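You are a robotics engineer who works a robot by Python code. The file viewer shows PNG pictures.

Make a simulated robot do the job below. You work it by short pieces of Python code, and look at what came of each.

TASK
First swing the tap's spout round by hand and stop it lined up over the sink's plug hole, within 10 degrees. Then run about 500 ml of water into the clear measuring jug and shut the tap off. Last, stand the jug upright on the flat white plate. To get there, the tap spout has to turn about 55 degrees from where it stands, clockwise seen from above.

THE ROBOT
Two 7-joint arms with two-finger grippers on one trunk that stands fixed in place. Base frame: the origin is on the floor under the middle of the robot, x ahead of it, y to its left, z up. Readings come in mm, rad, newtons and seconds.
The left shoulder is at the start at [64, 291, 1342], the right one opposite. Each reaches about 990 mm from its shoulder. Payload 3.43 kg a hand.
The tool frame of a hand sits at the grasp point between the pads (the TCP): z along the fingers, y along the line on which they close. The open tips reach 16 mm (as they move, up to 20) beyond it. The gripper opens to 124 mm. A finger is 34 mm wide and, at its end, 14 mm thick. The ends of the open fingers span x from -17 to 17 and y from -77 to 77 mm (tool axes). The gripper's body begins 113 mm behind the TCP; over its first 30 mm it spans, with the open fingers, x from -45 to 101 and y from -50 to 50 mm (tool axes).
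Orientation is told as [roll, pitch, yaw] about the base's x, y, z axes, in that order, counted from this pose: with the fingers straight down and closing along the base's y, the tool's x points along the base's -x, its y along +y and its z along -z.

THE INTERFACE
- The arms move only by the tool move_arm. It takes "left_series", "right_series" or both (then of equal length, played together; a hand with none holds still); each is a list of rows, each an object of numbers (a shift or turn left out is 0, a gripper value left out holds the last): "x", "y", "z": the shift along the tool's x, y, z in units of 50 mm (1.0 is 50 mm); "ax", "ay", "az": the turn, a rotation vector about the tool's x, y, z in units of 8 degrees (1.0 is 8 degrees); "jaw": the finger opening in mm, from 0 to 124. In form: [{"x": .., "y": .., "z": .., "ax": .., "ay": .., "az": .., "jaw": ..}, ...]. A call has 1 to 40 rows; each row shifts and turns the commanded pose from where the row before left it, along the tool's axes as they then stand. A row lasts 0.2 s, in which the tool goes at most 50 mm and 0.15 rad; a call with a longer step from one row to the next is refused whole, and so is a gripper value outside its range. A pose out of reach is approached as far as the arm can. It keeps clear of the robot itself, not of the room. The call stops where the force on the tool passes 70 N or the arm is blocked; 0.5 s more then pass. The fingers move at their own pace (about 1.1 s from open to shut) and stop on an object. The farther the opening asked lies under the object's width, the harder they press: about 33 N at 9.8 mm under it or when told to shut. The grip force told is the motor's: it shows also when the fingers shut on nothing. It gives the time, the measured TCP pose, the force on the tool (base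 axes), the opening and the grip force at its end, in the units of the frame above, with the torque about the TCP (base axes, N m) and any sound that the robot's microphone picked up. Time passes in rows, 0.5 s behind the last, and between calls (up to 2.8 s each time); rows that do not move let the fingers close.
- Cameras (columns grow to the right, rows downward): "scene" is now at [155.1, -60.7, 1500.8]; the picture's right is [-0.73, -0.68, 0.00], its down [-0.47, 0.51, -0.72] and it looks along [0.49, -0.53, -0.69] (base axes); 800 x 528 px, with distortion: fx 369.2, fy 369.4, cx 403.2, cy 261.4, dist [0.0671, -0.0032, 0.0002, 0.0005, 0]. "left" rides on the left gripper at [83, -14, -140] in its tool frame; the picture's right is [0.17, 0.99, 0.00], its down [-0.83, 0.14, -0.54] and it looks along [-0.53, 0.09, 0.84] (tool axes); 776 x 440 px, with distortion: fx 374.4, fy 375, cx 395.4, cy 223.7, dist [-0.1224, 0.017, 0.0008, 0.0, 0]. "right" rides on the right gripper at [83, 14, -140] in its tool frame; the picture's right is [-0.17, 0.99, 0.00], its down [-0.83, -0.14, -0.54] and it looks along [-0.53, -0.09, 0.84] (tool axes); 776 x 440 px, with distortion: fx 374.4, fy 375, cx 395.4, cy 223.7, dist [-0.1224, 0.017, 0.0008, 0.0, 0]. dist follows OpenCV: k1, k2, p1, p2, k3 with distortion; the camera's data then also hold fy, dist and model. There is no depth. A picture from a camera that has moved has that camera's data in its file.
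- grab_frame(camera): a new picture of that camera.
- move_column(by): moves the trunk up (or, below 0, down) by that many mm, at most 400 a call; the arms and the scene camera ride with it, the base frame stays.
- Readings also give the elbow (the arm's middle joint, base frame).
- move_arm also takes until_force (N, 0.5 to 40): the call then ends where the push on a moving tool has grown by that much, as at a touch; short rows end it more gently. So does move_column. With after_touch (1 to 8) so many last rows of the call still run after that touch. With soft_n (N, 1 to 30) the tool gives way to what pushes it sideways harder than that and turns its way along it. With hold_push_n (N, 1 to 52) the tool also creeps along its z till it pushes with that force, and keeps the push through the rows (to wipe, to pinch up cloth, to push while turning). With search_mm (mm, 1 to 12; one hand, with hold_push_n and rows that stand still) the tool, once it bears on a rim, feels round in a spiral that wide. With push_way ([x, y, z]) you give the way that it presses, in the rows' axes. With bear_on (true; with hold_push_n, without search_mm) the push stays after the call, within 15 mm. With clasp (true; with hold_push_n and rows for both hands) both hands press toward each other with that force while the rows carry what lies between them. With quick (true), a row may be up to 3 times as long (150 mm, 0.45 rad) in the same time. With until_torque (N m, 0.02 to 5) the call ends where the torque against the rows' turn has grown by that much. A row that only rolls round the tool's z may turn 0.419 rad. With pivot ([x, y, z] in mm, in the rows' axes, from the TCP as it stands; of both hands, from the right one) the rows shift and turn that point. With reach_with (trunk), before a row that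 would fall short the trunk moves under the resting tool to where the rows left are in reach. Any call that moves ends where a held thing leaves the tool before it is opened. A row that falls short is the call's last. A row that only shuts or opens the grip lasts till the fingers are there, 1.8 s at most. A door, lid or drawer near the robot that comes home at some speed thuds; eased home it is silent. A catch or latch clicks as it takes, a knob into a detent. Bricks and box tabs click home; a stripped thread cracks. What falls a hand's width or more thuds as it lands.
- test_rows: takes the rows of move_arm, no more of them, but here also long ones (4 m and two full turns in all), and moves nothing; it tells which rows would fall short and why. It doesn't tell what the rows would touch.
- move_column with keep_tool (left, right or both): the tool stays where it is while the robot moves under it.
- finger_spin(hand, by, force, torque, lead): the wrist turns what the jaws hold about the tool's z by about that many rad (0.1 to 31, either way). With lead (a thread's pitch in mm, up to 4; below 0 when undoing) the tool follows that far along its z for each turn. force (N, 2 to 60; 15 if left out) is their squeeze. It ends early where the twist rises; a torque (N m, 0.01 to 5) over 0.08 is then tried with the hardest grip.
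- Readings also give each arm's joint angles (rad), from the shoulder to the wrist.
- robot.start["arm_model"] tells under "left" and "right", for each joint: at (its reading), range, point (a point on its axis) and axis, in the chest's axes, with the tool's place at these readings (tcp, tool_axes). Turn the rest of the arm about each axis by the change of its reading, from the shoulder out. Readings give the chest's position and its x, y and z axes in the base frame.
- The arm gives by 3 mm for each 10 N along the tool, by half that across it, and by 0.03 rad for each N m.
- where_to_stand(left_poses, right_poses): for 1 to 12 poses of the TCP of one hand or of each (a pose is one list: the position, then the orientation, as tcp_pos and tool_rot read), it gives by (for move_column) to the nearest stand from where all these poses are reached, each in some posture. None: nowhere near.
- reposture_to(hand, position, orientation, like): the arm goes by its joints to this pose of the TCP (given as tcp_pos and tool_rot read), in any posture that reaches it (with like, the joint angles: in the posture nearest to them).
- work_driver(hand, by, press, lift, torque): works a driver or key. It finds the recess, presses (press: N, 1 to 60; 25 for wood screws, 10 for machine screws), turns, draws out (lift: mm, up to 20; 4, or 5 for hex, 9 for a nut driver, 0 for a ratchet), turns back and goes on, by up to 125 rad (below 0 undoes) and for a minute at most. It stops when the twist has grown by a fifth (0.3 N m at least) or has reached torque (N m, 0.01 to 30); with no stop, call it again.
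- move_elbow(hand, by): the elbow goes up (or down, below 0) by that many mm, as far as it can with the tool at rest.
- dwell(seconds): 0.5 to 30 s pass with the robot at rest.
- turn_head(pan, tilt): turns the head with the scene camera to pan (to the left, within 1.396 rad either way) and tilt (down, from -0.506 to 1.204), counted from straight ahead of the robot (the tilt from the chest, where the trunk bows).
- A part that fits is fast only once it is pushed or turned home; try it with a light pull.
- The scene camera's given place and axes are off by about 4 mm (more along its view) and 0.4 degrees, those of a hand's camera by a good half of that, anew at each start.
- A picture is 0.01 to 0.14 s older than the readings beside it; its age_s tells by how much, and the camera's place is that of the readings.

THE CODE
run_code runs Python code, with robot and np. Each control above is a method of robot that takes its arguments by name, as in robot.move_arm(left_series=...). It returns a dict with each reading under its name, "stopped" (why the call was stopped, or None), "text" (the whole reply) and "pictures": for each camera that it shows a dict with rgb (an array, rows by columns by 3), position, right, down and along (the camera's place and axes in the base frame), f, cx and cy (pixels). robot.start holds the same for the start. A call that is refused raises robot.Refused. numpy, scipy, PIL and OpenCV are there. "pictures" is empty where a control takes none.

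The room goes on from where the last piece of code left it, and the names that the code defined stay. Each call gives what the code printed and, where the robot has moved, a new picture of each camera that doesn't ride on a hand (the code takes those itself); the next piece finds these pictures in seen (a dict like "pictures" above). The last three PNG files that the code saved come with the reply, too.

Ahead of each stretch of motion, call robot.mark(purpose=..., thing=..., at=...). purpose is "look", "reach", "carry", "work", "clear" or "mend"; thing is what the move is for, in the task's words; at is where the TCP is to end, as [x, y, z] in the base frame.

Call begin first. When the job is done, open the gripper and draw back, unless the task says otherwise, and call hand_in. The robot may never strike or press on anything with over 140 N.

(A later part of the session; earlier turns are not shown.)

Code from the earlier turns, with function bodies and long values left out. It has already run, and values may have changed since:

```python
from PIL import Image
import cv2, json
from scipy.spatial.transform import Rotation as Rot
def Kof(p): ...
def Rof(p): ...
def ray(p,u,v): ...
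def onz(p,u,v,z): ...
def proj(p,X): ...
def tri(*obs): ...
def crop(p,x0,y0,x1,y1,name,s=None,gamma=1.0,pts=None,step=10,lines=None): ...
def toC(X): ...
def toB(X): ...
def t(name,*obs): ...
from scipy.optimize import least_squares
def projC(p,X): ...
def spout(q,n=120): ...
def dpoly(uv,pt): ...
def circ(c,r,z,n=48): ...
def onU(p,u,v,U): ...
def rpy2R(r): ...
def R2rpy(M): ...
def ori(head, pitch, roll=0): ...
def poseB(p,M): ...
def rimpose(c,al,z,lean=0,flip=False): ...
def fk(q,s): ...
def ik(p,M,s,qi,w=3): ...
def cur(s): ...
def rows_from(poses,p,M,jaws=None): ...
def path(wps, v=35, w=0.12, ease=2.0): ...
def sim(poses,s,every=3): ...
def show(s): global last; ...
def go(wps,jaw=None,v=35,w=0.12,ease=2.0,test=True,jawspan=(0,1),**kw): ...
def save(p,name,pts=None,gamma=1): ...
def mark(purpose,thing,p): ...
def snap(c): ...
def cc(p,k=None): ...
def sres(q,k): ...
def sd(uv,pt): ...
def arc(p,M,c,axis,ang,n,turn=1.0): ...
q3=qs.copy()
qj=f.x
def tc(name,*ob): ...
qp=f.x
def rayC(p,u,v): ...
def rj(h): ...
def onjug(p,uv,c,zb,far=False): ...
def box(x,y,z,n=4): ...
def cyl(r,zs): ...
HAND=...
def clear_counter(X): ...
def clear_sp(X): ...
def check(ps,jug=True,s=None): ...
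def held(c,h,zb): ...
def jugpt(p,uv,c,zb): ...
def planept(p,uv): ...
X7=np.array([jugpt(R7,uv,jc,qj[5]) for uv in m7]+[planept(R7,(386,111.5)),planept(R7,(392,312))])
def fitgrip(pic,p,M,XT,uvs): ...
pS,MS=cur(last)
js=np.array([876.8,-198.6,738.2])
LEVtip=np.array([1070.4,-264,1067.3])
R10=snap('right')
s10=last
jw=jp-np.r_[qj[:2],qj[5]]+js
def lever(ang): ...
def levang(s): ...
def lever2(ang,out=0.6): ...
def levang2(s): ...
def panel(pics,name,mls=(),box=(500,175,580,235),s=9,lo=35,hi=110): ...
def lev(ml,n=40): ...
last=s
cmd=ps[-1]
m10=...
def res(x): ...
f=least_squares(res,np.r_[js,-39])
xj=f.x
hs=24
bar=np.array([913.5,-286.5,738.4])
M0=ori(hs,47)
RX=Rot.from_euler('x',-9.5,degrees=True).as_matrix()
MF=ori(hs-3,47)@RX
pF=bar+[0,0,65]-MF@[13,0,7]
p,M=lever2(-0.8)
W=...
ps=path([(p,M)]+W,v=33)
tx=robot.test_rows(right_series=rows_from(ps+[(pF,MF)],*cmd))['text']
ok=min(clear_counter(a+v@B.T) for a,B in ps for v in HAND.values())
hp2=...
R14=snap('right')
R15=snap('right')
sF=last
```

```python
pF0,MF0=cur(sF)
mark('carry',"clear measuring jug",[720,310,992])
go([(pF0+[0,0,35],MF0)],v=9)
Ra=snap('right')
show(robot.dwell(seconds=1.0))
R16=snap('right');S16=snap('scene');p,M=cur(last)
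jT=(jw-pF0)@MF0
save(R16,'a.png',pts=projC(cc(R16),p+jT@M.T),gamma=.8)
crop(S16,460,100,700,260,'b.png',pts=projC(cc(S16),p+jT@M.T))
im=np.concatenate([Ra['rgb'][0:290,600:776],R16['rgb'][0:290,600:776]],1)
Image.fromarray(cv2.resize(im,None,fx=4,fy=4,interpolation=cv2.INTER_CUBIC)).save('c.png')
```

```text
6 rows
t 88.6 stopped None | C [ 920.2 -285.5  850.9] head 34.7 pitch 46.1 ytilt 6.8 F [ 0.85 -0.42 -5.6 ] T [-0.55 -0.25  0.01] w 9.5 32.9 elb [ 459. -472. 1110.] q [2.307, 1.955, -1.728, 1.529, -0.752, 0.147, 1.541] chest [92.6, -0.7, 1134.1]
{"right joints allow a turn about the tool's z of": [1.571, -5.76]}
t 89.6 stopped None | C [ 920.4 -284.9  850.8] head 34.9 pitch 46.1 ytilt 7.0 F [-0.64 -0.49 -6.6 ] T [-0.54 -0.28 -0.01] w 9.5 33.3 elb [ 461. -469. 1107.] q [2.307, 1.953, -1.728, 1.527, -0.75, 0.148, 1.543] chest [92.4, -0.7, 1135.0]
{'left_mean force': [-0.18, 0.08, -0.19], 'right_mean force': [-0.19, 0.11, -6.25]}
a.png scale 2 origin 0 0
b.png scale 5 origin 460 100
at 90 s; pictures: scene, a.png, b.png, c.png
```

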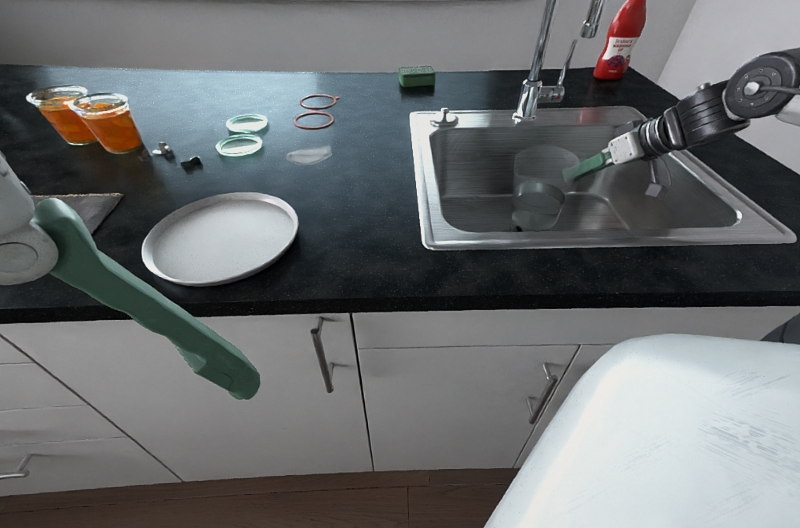

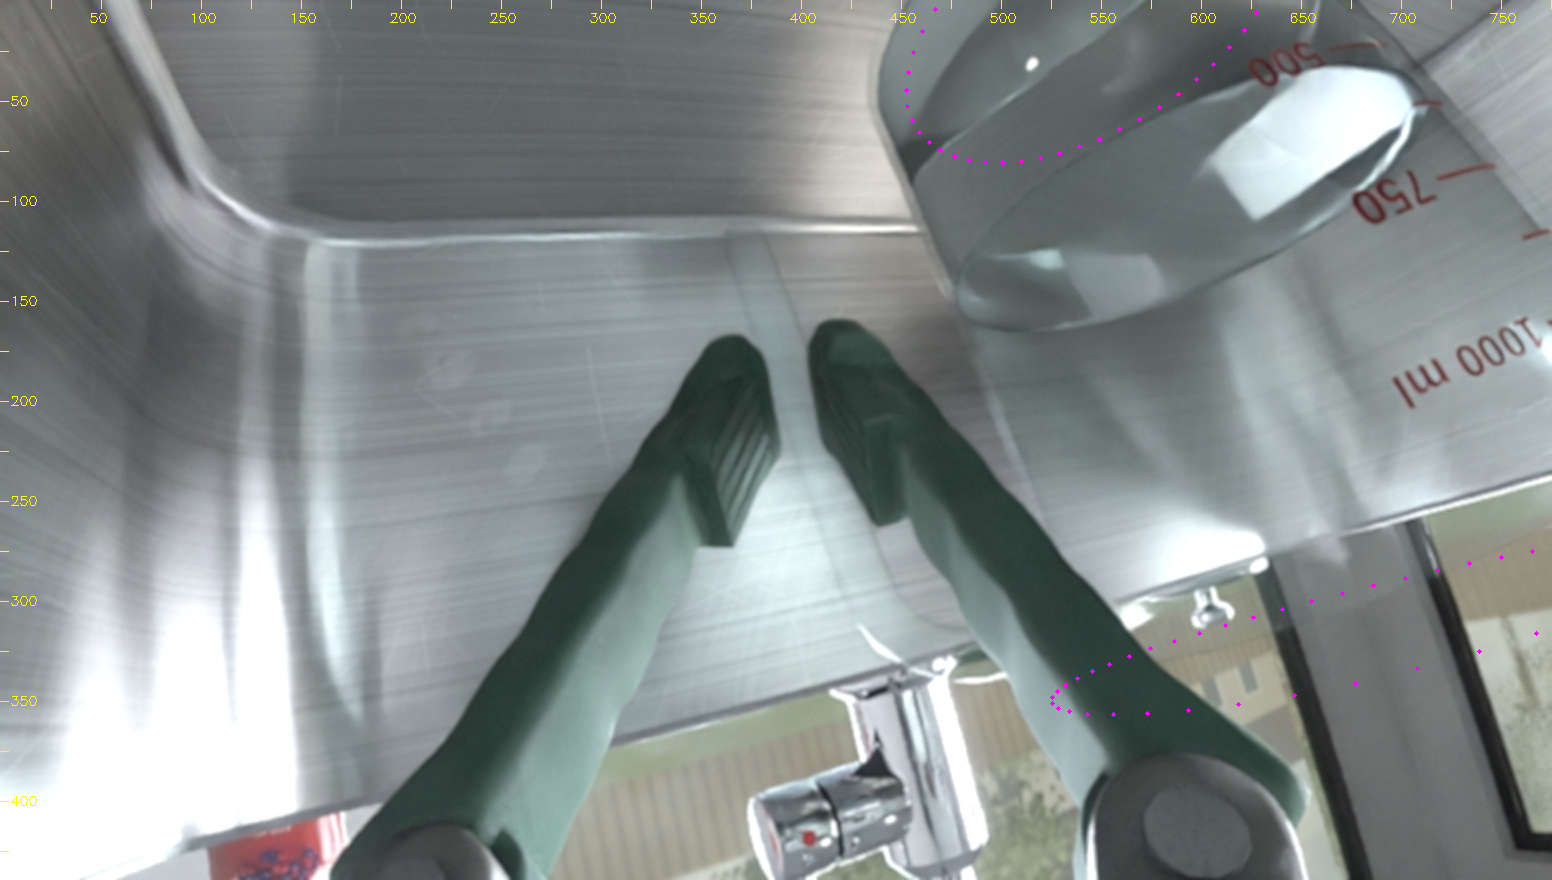

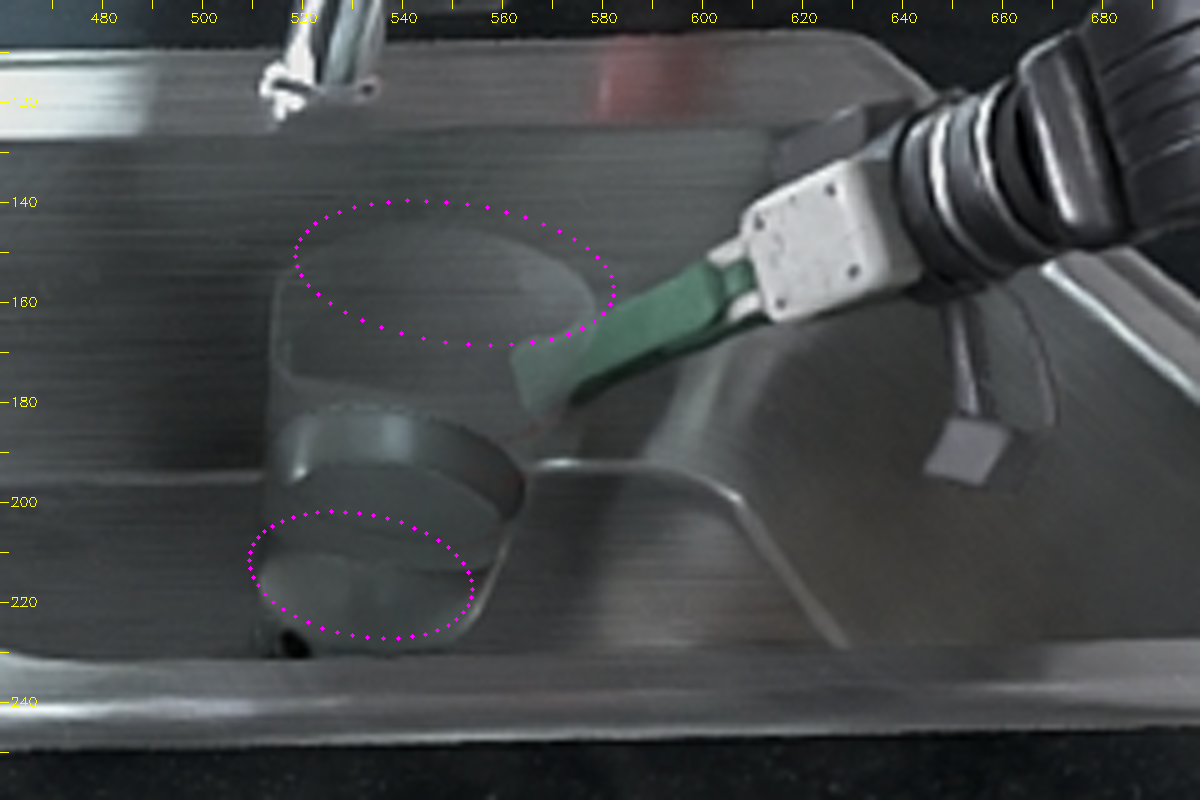

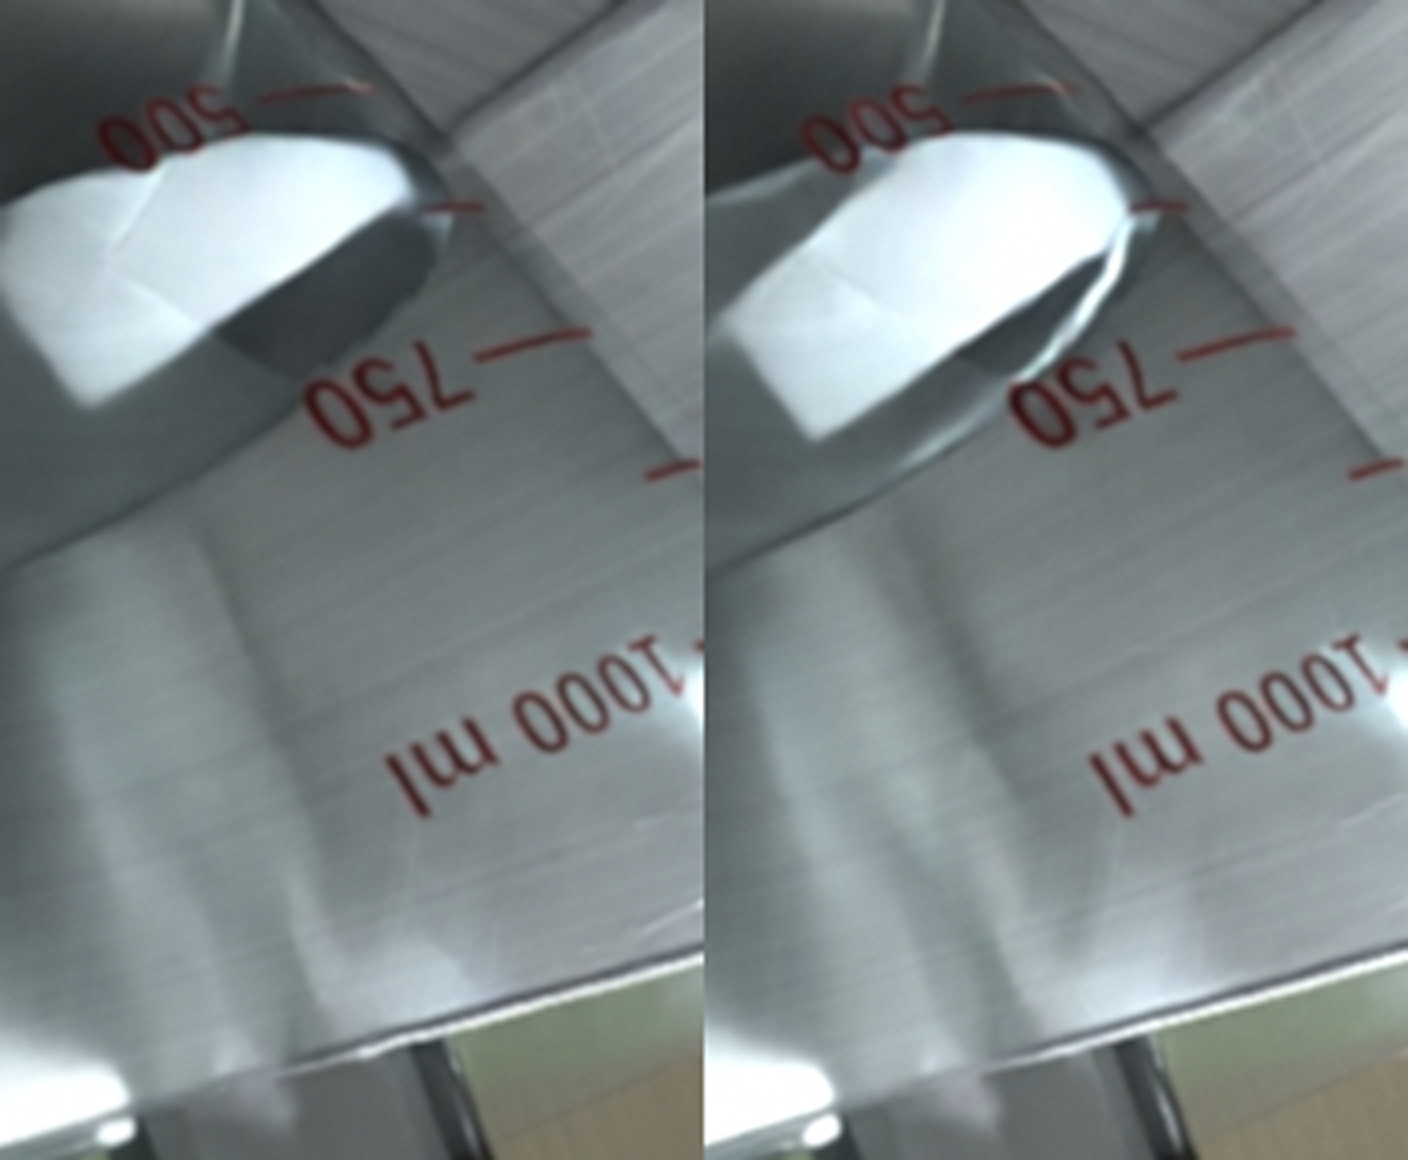

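```python
m15=[(684,55.3),(716.5,54.5),(723.8,89),(730,130.3),(763,125.7),(691.3,141),(647.5,63.3),(731.5,228.5),(695,240),(771,166.3)]
m16=[(664.5,24.3),(693,22),(706,52),(718.2,89),(747,82.5),(684,103),(631.7,35),(739,180.3),(701.5,195.8),(761,118.8)]
def barpt(p,uv):
    o,d=rayC(p,*uv);n=np.array([np.cos(np.radians(hs)),np.sin(np.radians(hs)),0]);return o+d*((bar-o)@n)/(d@n)
X15=np.array([jugpt(R15,uv,js,js[2]) for uv in m15]+[barpt(R15,(378,108)),barpt(R15,(413,320)),barpt(R15,(395,200))]);m16+=[(370,107),(430,313),(396,200)]
XT2=(X15-pF0)@MF0;p,M=cur(last);xg2=fitgrip(R16,p,M,XT2,m16)
Q2=Rot.from_rotvec(xg2[:3]).as_matrix();up2=Q2@MF0.T@[0,0,1];b2=Q2@MF0.T@(js-pF0)+xg2[3:]
jT2=jT@Q2.T+xg2[3:]
print('up',M@up2,'base',p+M@b2)
crop(S16,480,120,620,250,'a.png',pts=projC(cc(S16),p+jT2@M.T),gamma=.7)
JUG=((np.r_[circ(js[:2],49,js[2],16),circ(js[:2],55,js[2]+77,16),circ(js[:2],65,js[2]+147,16)]-pF0)@MF0)@Q2.T+xg2[3:]
axl=np.cross(M@up2,[0,0,1])
def held2(c,h,zb,lv=1):
    B=Rot.from_euler('z',h-24,degrees=True).as_matrix()@Rot.from_rotvec(axl*lv).as_matrix()@M;return np.r_[c[0],c[1],zb]-B@b2,B
W=[held2([862,-180],22,800,.5),held2([805,-100],22,865),held2([770,-55],25,938),held2([715,130],36,958),held2([650,340],45,955),held2(qp[:2],46,935)]
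ps=path([(p,M)]+W,v=25,ease=3);check(ps[::2]+[held2(qp[:2],46,912)]);print(len(ps),robot.test_rows(right_series=rows_from(ps+[held2(qp[:2],46,905)],p,M))['text'])
```

```text
rot tool [ 5.336 -1.109 -4.076] C [-5.449 -3.988 -0.844] shift [ 0.73   3.381 -0.602] res 3.399769945537173
up [-0.071  0.098  0.993] base [ 882.6   -202.326  762.397]
a.png scale 8 origin 480 120
0 [ 918. -283.  855.] counter cam 42 | spout jug 129 | err 0.0 [ 2.3  2.  -1.7  1.5 -0.8  0.1  1.6]
1 [ 901. -269.  881.] counter cam 56 | spout body 117 | err 0.0 [ 2.3  2.  -1.6  1.6 -0.9  0.1  1.6]
2 [ 876. -239.  908.] counter cam 53 | spout body 92 | err 0.0 [ 2.3  2.  -1.6  1.8 -0.9  0.1  1.8]
3 [ 853. -203.  932.] counter cam 52 | spout body 80 | err 0.0 [ 2.3  2.  -1.5  1.9 -1.   0.   1.9]
4 [ 834. -177.  967.] counter jug 65 | spout body 69 | err 0.0 [ 2.3  2.  -1.4  2.  -1.1  0.   2. ]
5 [ 820. -155. 1008.] counter jug 49 | spout body 60 | err 0.0 [ 2.4  1.9 -1.2  2.  -1.2  0.1  2.1]
6 [ 806. -112. 1022.] counter jug 37 | spout body 59 | err 0.0 [ 2.4  1.9 -1.2  2.1 -1.3  0.1  2.1]
7 [ 797.  -65. 1029.] counter jug 43 | spout body 79 | err 0.0 [ 2.4  1.8 -1.2  2.1 -1.3  0.   2.2]
8 [ 789.  -18. 1033.] counter jug 47 | spout body 112 | err 0.0 [ 2.4  1.7 -1.2  2.1 -1.3  0.   2.3]
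9 [ 781.   30. 1035.] counter jug 49 | spout body 145 | err 0.0 [ 2.4  1.6 -1.2  2.1 -1.3 -0.   2.3]
10 [ 771.   77. 1035.] counter jug 49 | spout arm 171 | err 0.0 [ 2.4  1.5 -1.2  2.1 -1.3 -0.1  2.4]
11 [ 759.  124. 1035.] counter jug 49 | spout arm 172 | err 0.0 [ 2.4  1.4 -1.2  2.1 -1.3 -0.1  2.5]
12 [ 748.  171. 1034.] counter jug 48 | spout arm 161 | err 0.0 [ 2.4  1.2 -1.2  2.1 -1.3 -0.2  2.5]
13 [ 736.  218. 1034.] counter jug 48 | spout arm 149 | err 0.0 [ 2.4  1.1 -1.2  2.  -1.3 -0.2  2.5]
14 [ 725.  265. 1032.] counter jug 46 | spout arm 138 | err 0.0 [ 2.3  1.  -1.2  2.  -1.3 -0.2  2.5]
15 [ 719.  292. 1016.] counter jug 30 | spout arm 137 | err 0.0 [ 2.3  1.  -1.3  1.9 -1.3 -0.3  2.5]
16 [718. 296. 989.] counter jug 3 | spout arm 136 | err 0.0 [ 2.3  1.  -1.3  1.9 -1.2 -0.3  2.5]
32 every row is in reach
at 90 s; pictures: scene, a.png
```

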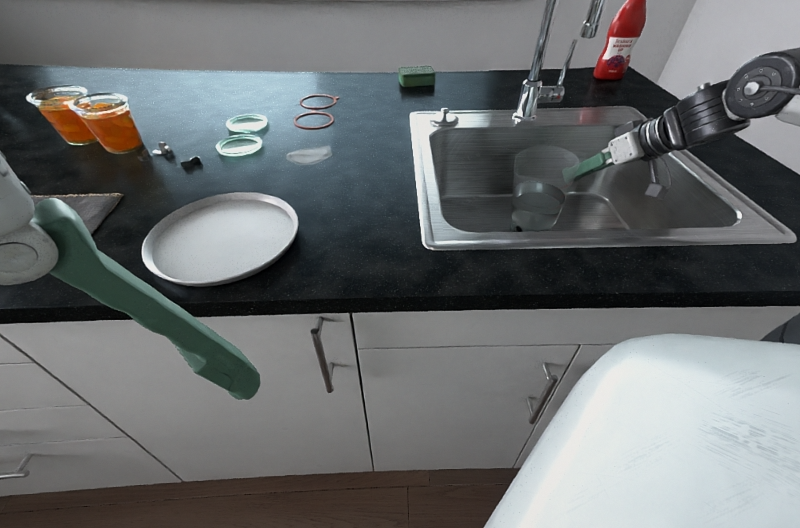

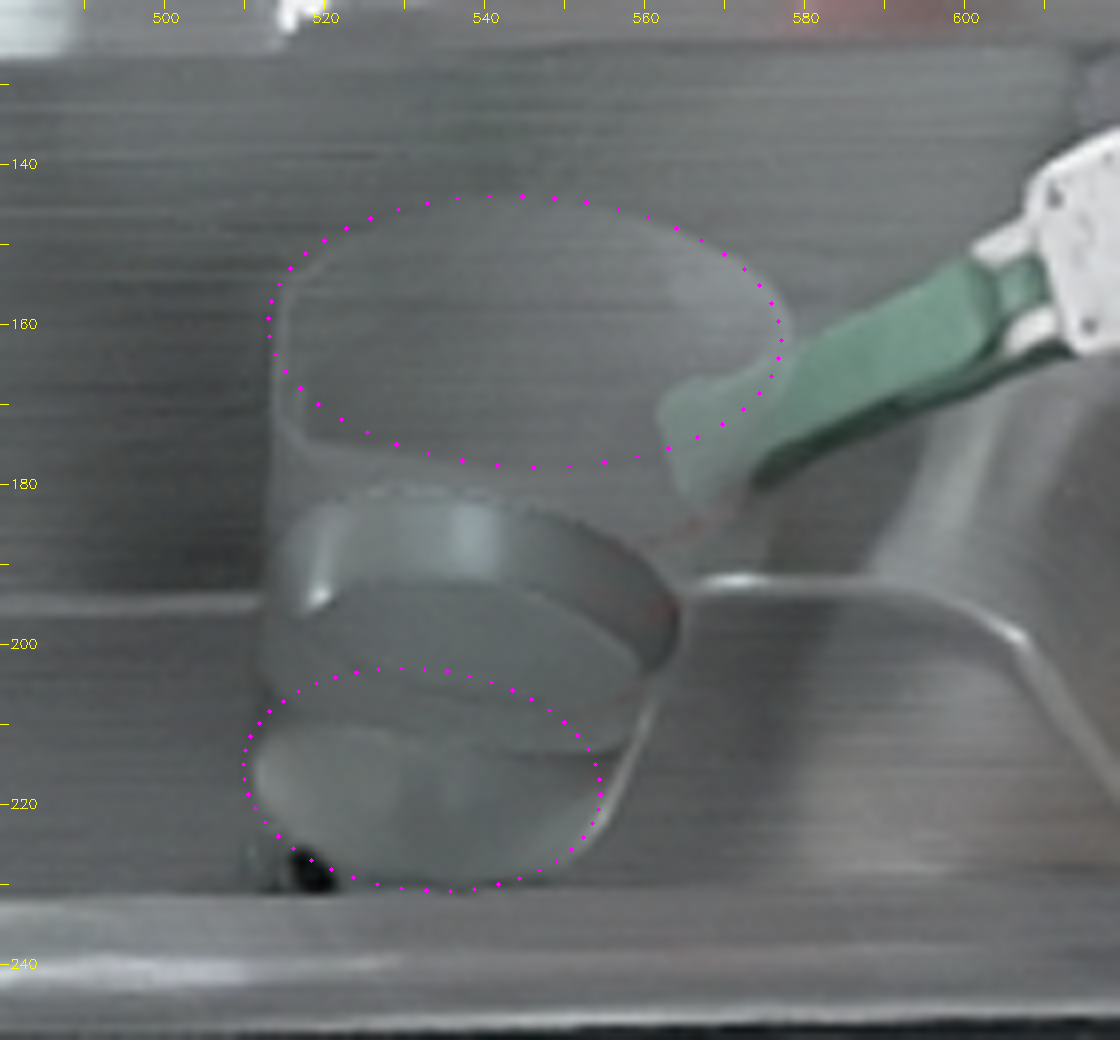

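```python
W=[held2([862,-180],22,800,.5),held2([805,-100],22,865),held2([770,-55],26,938),held2([715,130],40,958),held2([650,340],51,955),held2(qp[:2],52,935)]
mark('carry',"clear measuring jug",held2(qp[:2],52,913)[0])
go(W,v=25,ease=3)
R17=snap('right');S17=snap('scene');p,M=cur(last);print('up',M@up2,'base',p+M@b2)
save(R17,'a.png',pts=m16,gamma=.8)
crop(S17,100,50,400,310,'b.png',pts=projC(cc(S17),np.r_[p+jT2@M.T,circ(qp[:2],qp[2],qp[3])]))
```

```text
32 rows
t 96.8 stopped None | C [ 723.9  302.5 1014.4] head 70.3 pitch 45.3 ytilt 14.1 F [ 0.21  0.07 -6.5 ] T [-0.33 -0.47 -0.02] w 9.5 33.1 elb [ 664. -172. 1146.] q [2.26, 0.969, -1.213, 1.861, -1.232, -0.197, 2.334] chest [92.5, -1.2, 1135.7]
{"right joints allow a turn about the tool's z of": [0.698, -5.411]}
up [-0.    -0.009  1.   ] base [642.697 362.66  937.945]
a.png scale 2 origin 0 0
b.png scale 4 origin 100 50
at 97 s; pictures: scene, a.png, b.png
```

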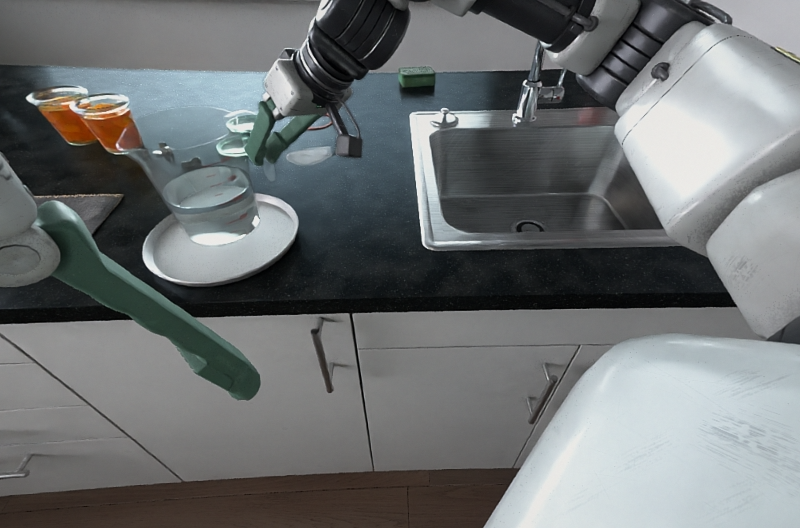

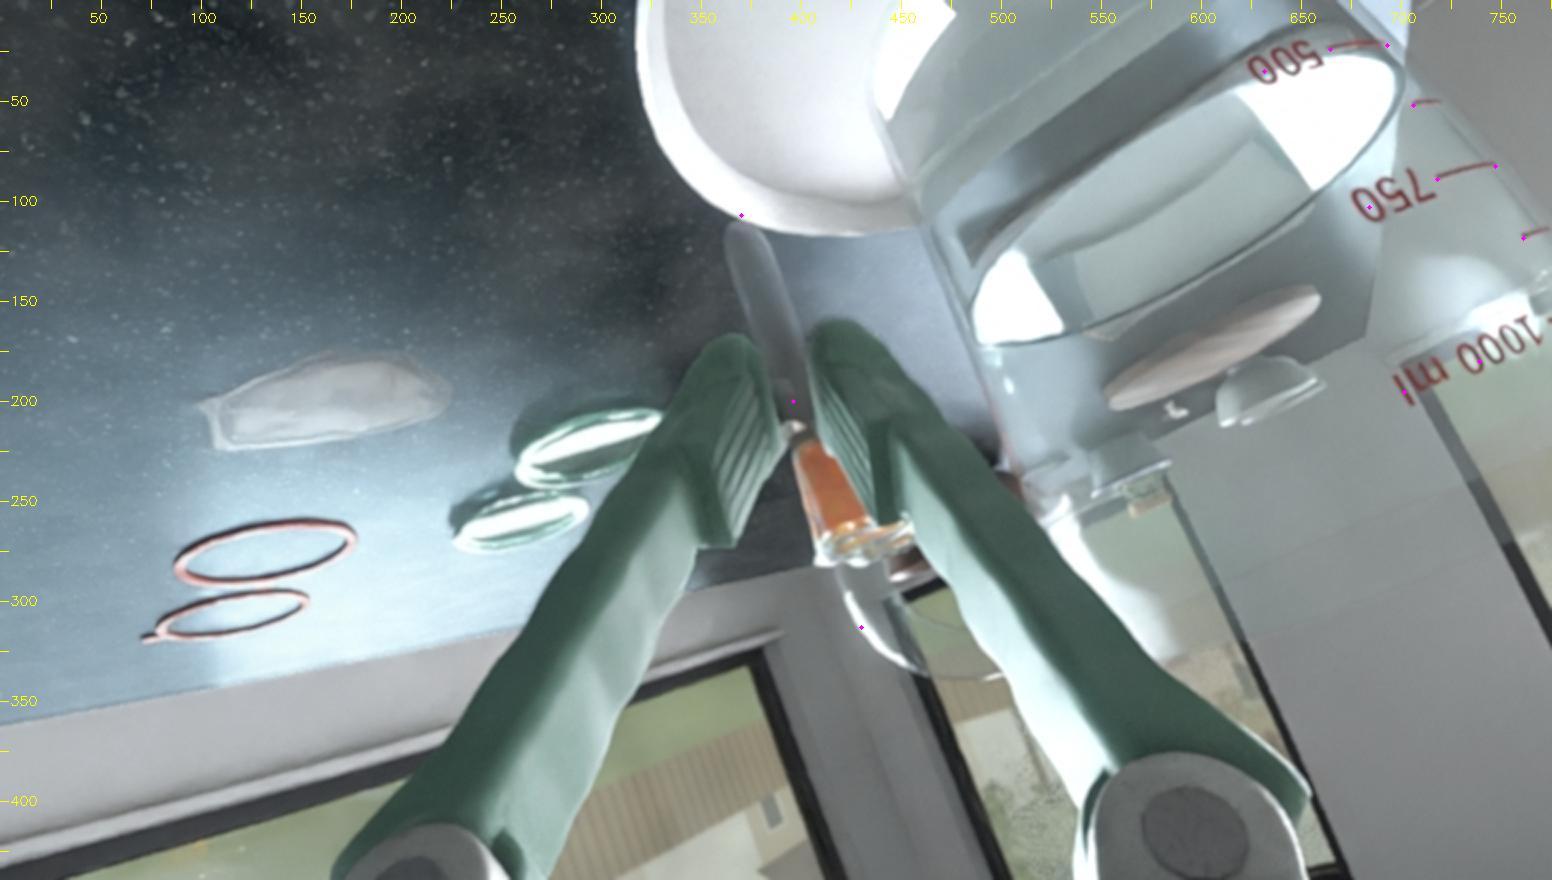

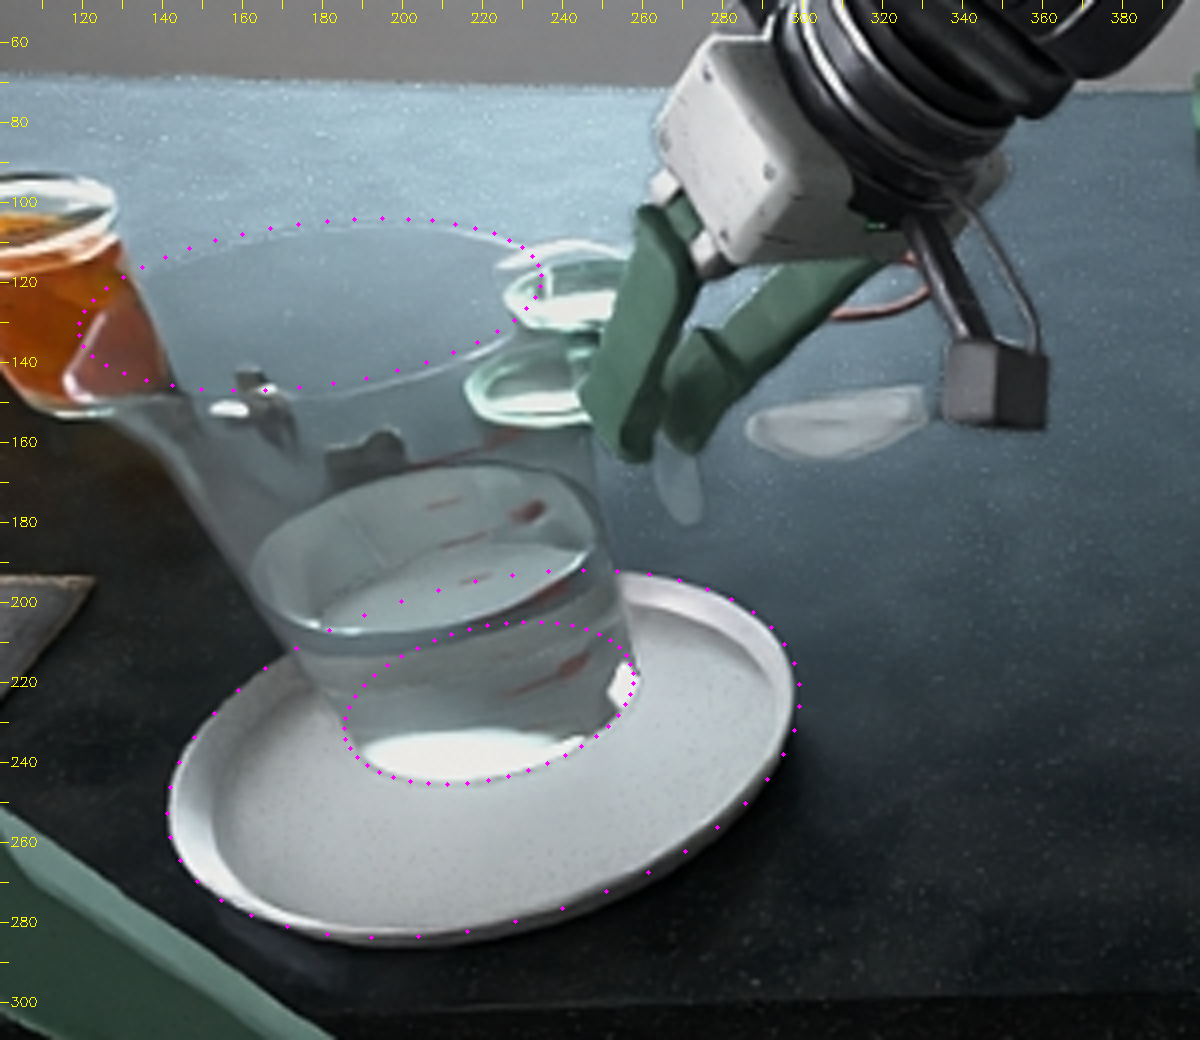

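```python
p,M=cur(last)
dz=np.cumsum([5,5,4,3]+[2]*11)
ps=[(p-[0,0,d],M) for d in dz]
mark('carry',"clear measuring jug",p-[0,0,27])
show(robot.move_arm(right_series=rows_from(ps,p,M),until_force=5.5))
R18=snap('right');S18=snap('scene');p,M=cur(last);print('up',M@up2,'base',p+M@b2)
save(R18,'a.png',pts=m16,gamma=.8)
crop(S18,100,50,400,310,'b.png',pts=projC(cc(S18),np.r_[p+jT2@M.T,circ(qp[:2],qp[2],qp[3])]))
```

```text
t 99.5 stopped stopped in row 11 (right hand): the force on the tool changed by as much as was asked; the commanded pose now lies on the row's line, as far along as the tool got | C [724.4 300.1 993.1] head 70.1 pitch 45.4 ytilt 14.2 F [-0.14 -0.   -4.1 ] T [-0.36 -0.39  0.02] w 9.5 33.1 elb [ 666. -174. 1136.] q [2.21, 0.977, -1.215, 1.873, -1.197, -0.227, 2.318] chest [92.2, -1.1, 1135.7]
{"right joints allow a turn about the tool's z of": [0.698, -5.411], 'stopped in row 11 (right hand)': "the force on the tool changed by as much as was asked; the commanded pose now lies on the row's line, as far along as the tool got"}
up [ 0.002 -0.007  1.   ] base [643.193 360.425 916.701]
a.png scale 2 origin 0 0
b.png scale 4 origin 100 50
at 99 s; pictures: scene, a.png, b.png
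```

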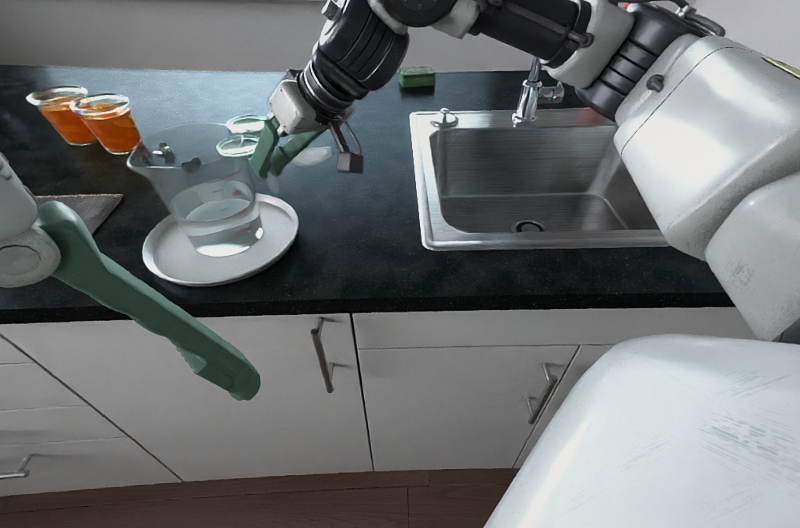

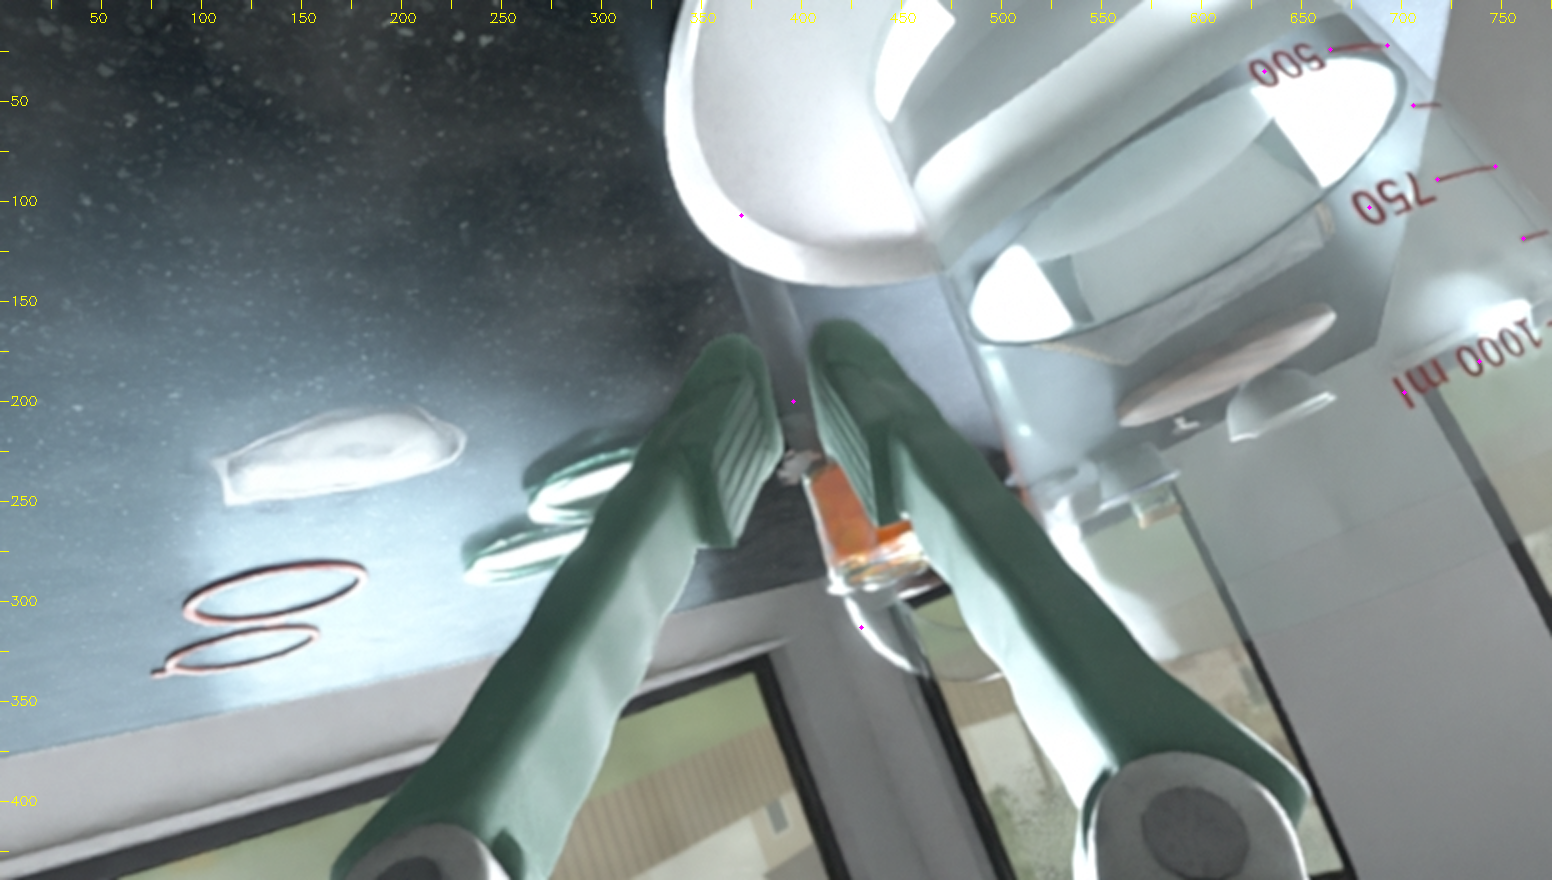

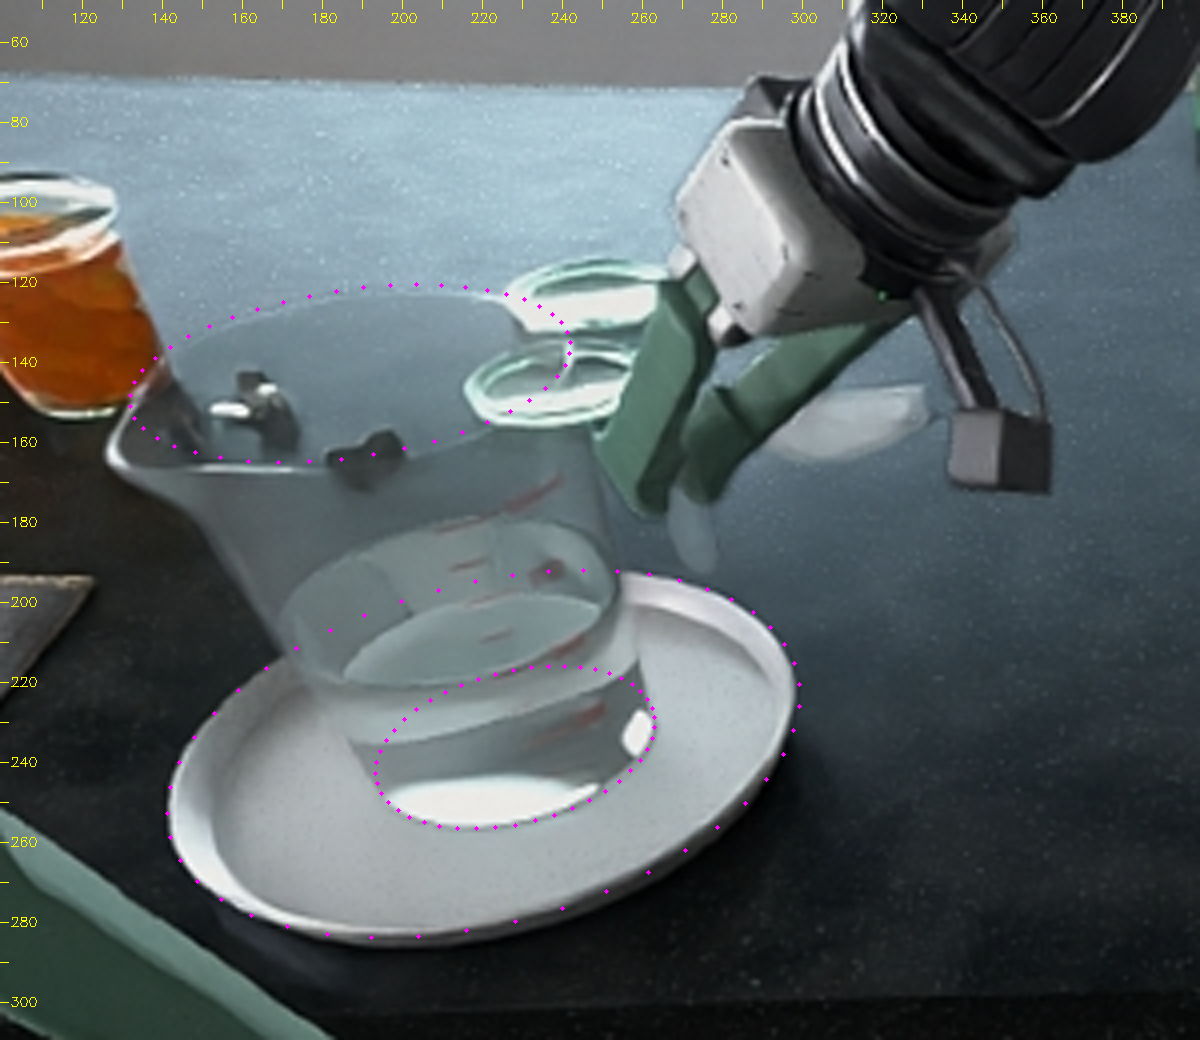

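```python
p,M=cur(last)
show(robot.move_arm(right_series=rows_from([(p-[0,0,1.5],M)],p,M)))
d=ori(54,44)[:,2];fin=(p-175*d+[25,-18,0],ori(55,46))
mark('clear',"clear measuring jug",fin[0])
show(robot.move_arm(right_series=[{'jaw':28}]))
R19=snap('right')
p,M=cur(last)
go([(p-72*d,M),fin],v=24,jaw=80,jawspan=(.6,1))
R20=snap('right');S20=snap('scene');L20=snap('left')
crop(R19,430,0,776,260,'a.png',s=4);save(R20,'b.png')
save(S20,'c.png',pts=projC(cc(S20),np.r_[spout(q3,6),[LEVtip]]))
```

```text
t 99.8 stopped None | C [724.2 300.1 992.9] head 70.4 pitch 45.4 ytilt 14.4 F [ 1.84 -1.13 -1.8 ] T [-0.35 -0.28  0.02] w 9.5 32.9 elb [ 665. -174. 1132.] q [2.208, 0.979, -1.215, 1.873, -1.196, -0.225, 2.318] chest [92.2, -1.3, 1135.8]
{"right joints allow a turn about the tool's z of": [0.698, -5.411]}
t 102.1 stopped None | C [723.6 301.4 991.2] head 70.2 pitch 45.4 ytilt 14.1 F [-0.07  0.21  0.6 ] T [ 0.01 -0.03  0.  ] w 27.4 0.0 elb [ 667. -171. 1130.] q [2.206, 0.976, -1.215, 1.871, -1.197, -0.229, 2.314] chest [91.1, 0.3, 1135.2]
{'left_mean force': [0.04, 0.15, -0.21], 'right_mean force': [0.11, -0.04, -0.89], "right joints allow a turn about the tool's z of": [0.698, -5.411]}
10 rows
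t 104.6 stopped None | C [ 676.9  179.7 1112.9] head 55.2 pitch 46.1 ytilt 0.1 F [-0.    0.14  0.7 ] T [-0.01  0.01  0.  ] w 79.6 0.0 elb [ 631. -247. 1247.] q [2.836, 1.105, -1.496, 2.197, -1.459, -0.019, 2.529] chest [91.4, -0.7, 1136.6]
{"right joints allow a turn about the tool's z of": [0.349, -5.411]}
a.png scale 4 origin 430 0
b.png scale 2 origin 0 0
c.png scale 2 origin 0 0
at 105 s; pictures: scene, a.png, b.png, c.png
```

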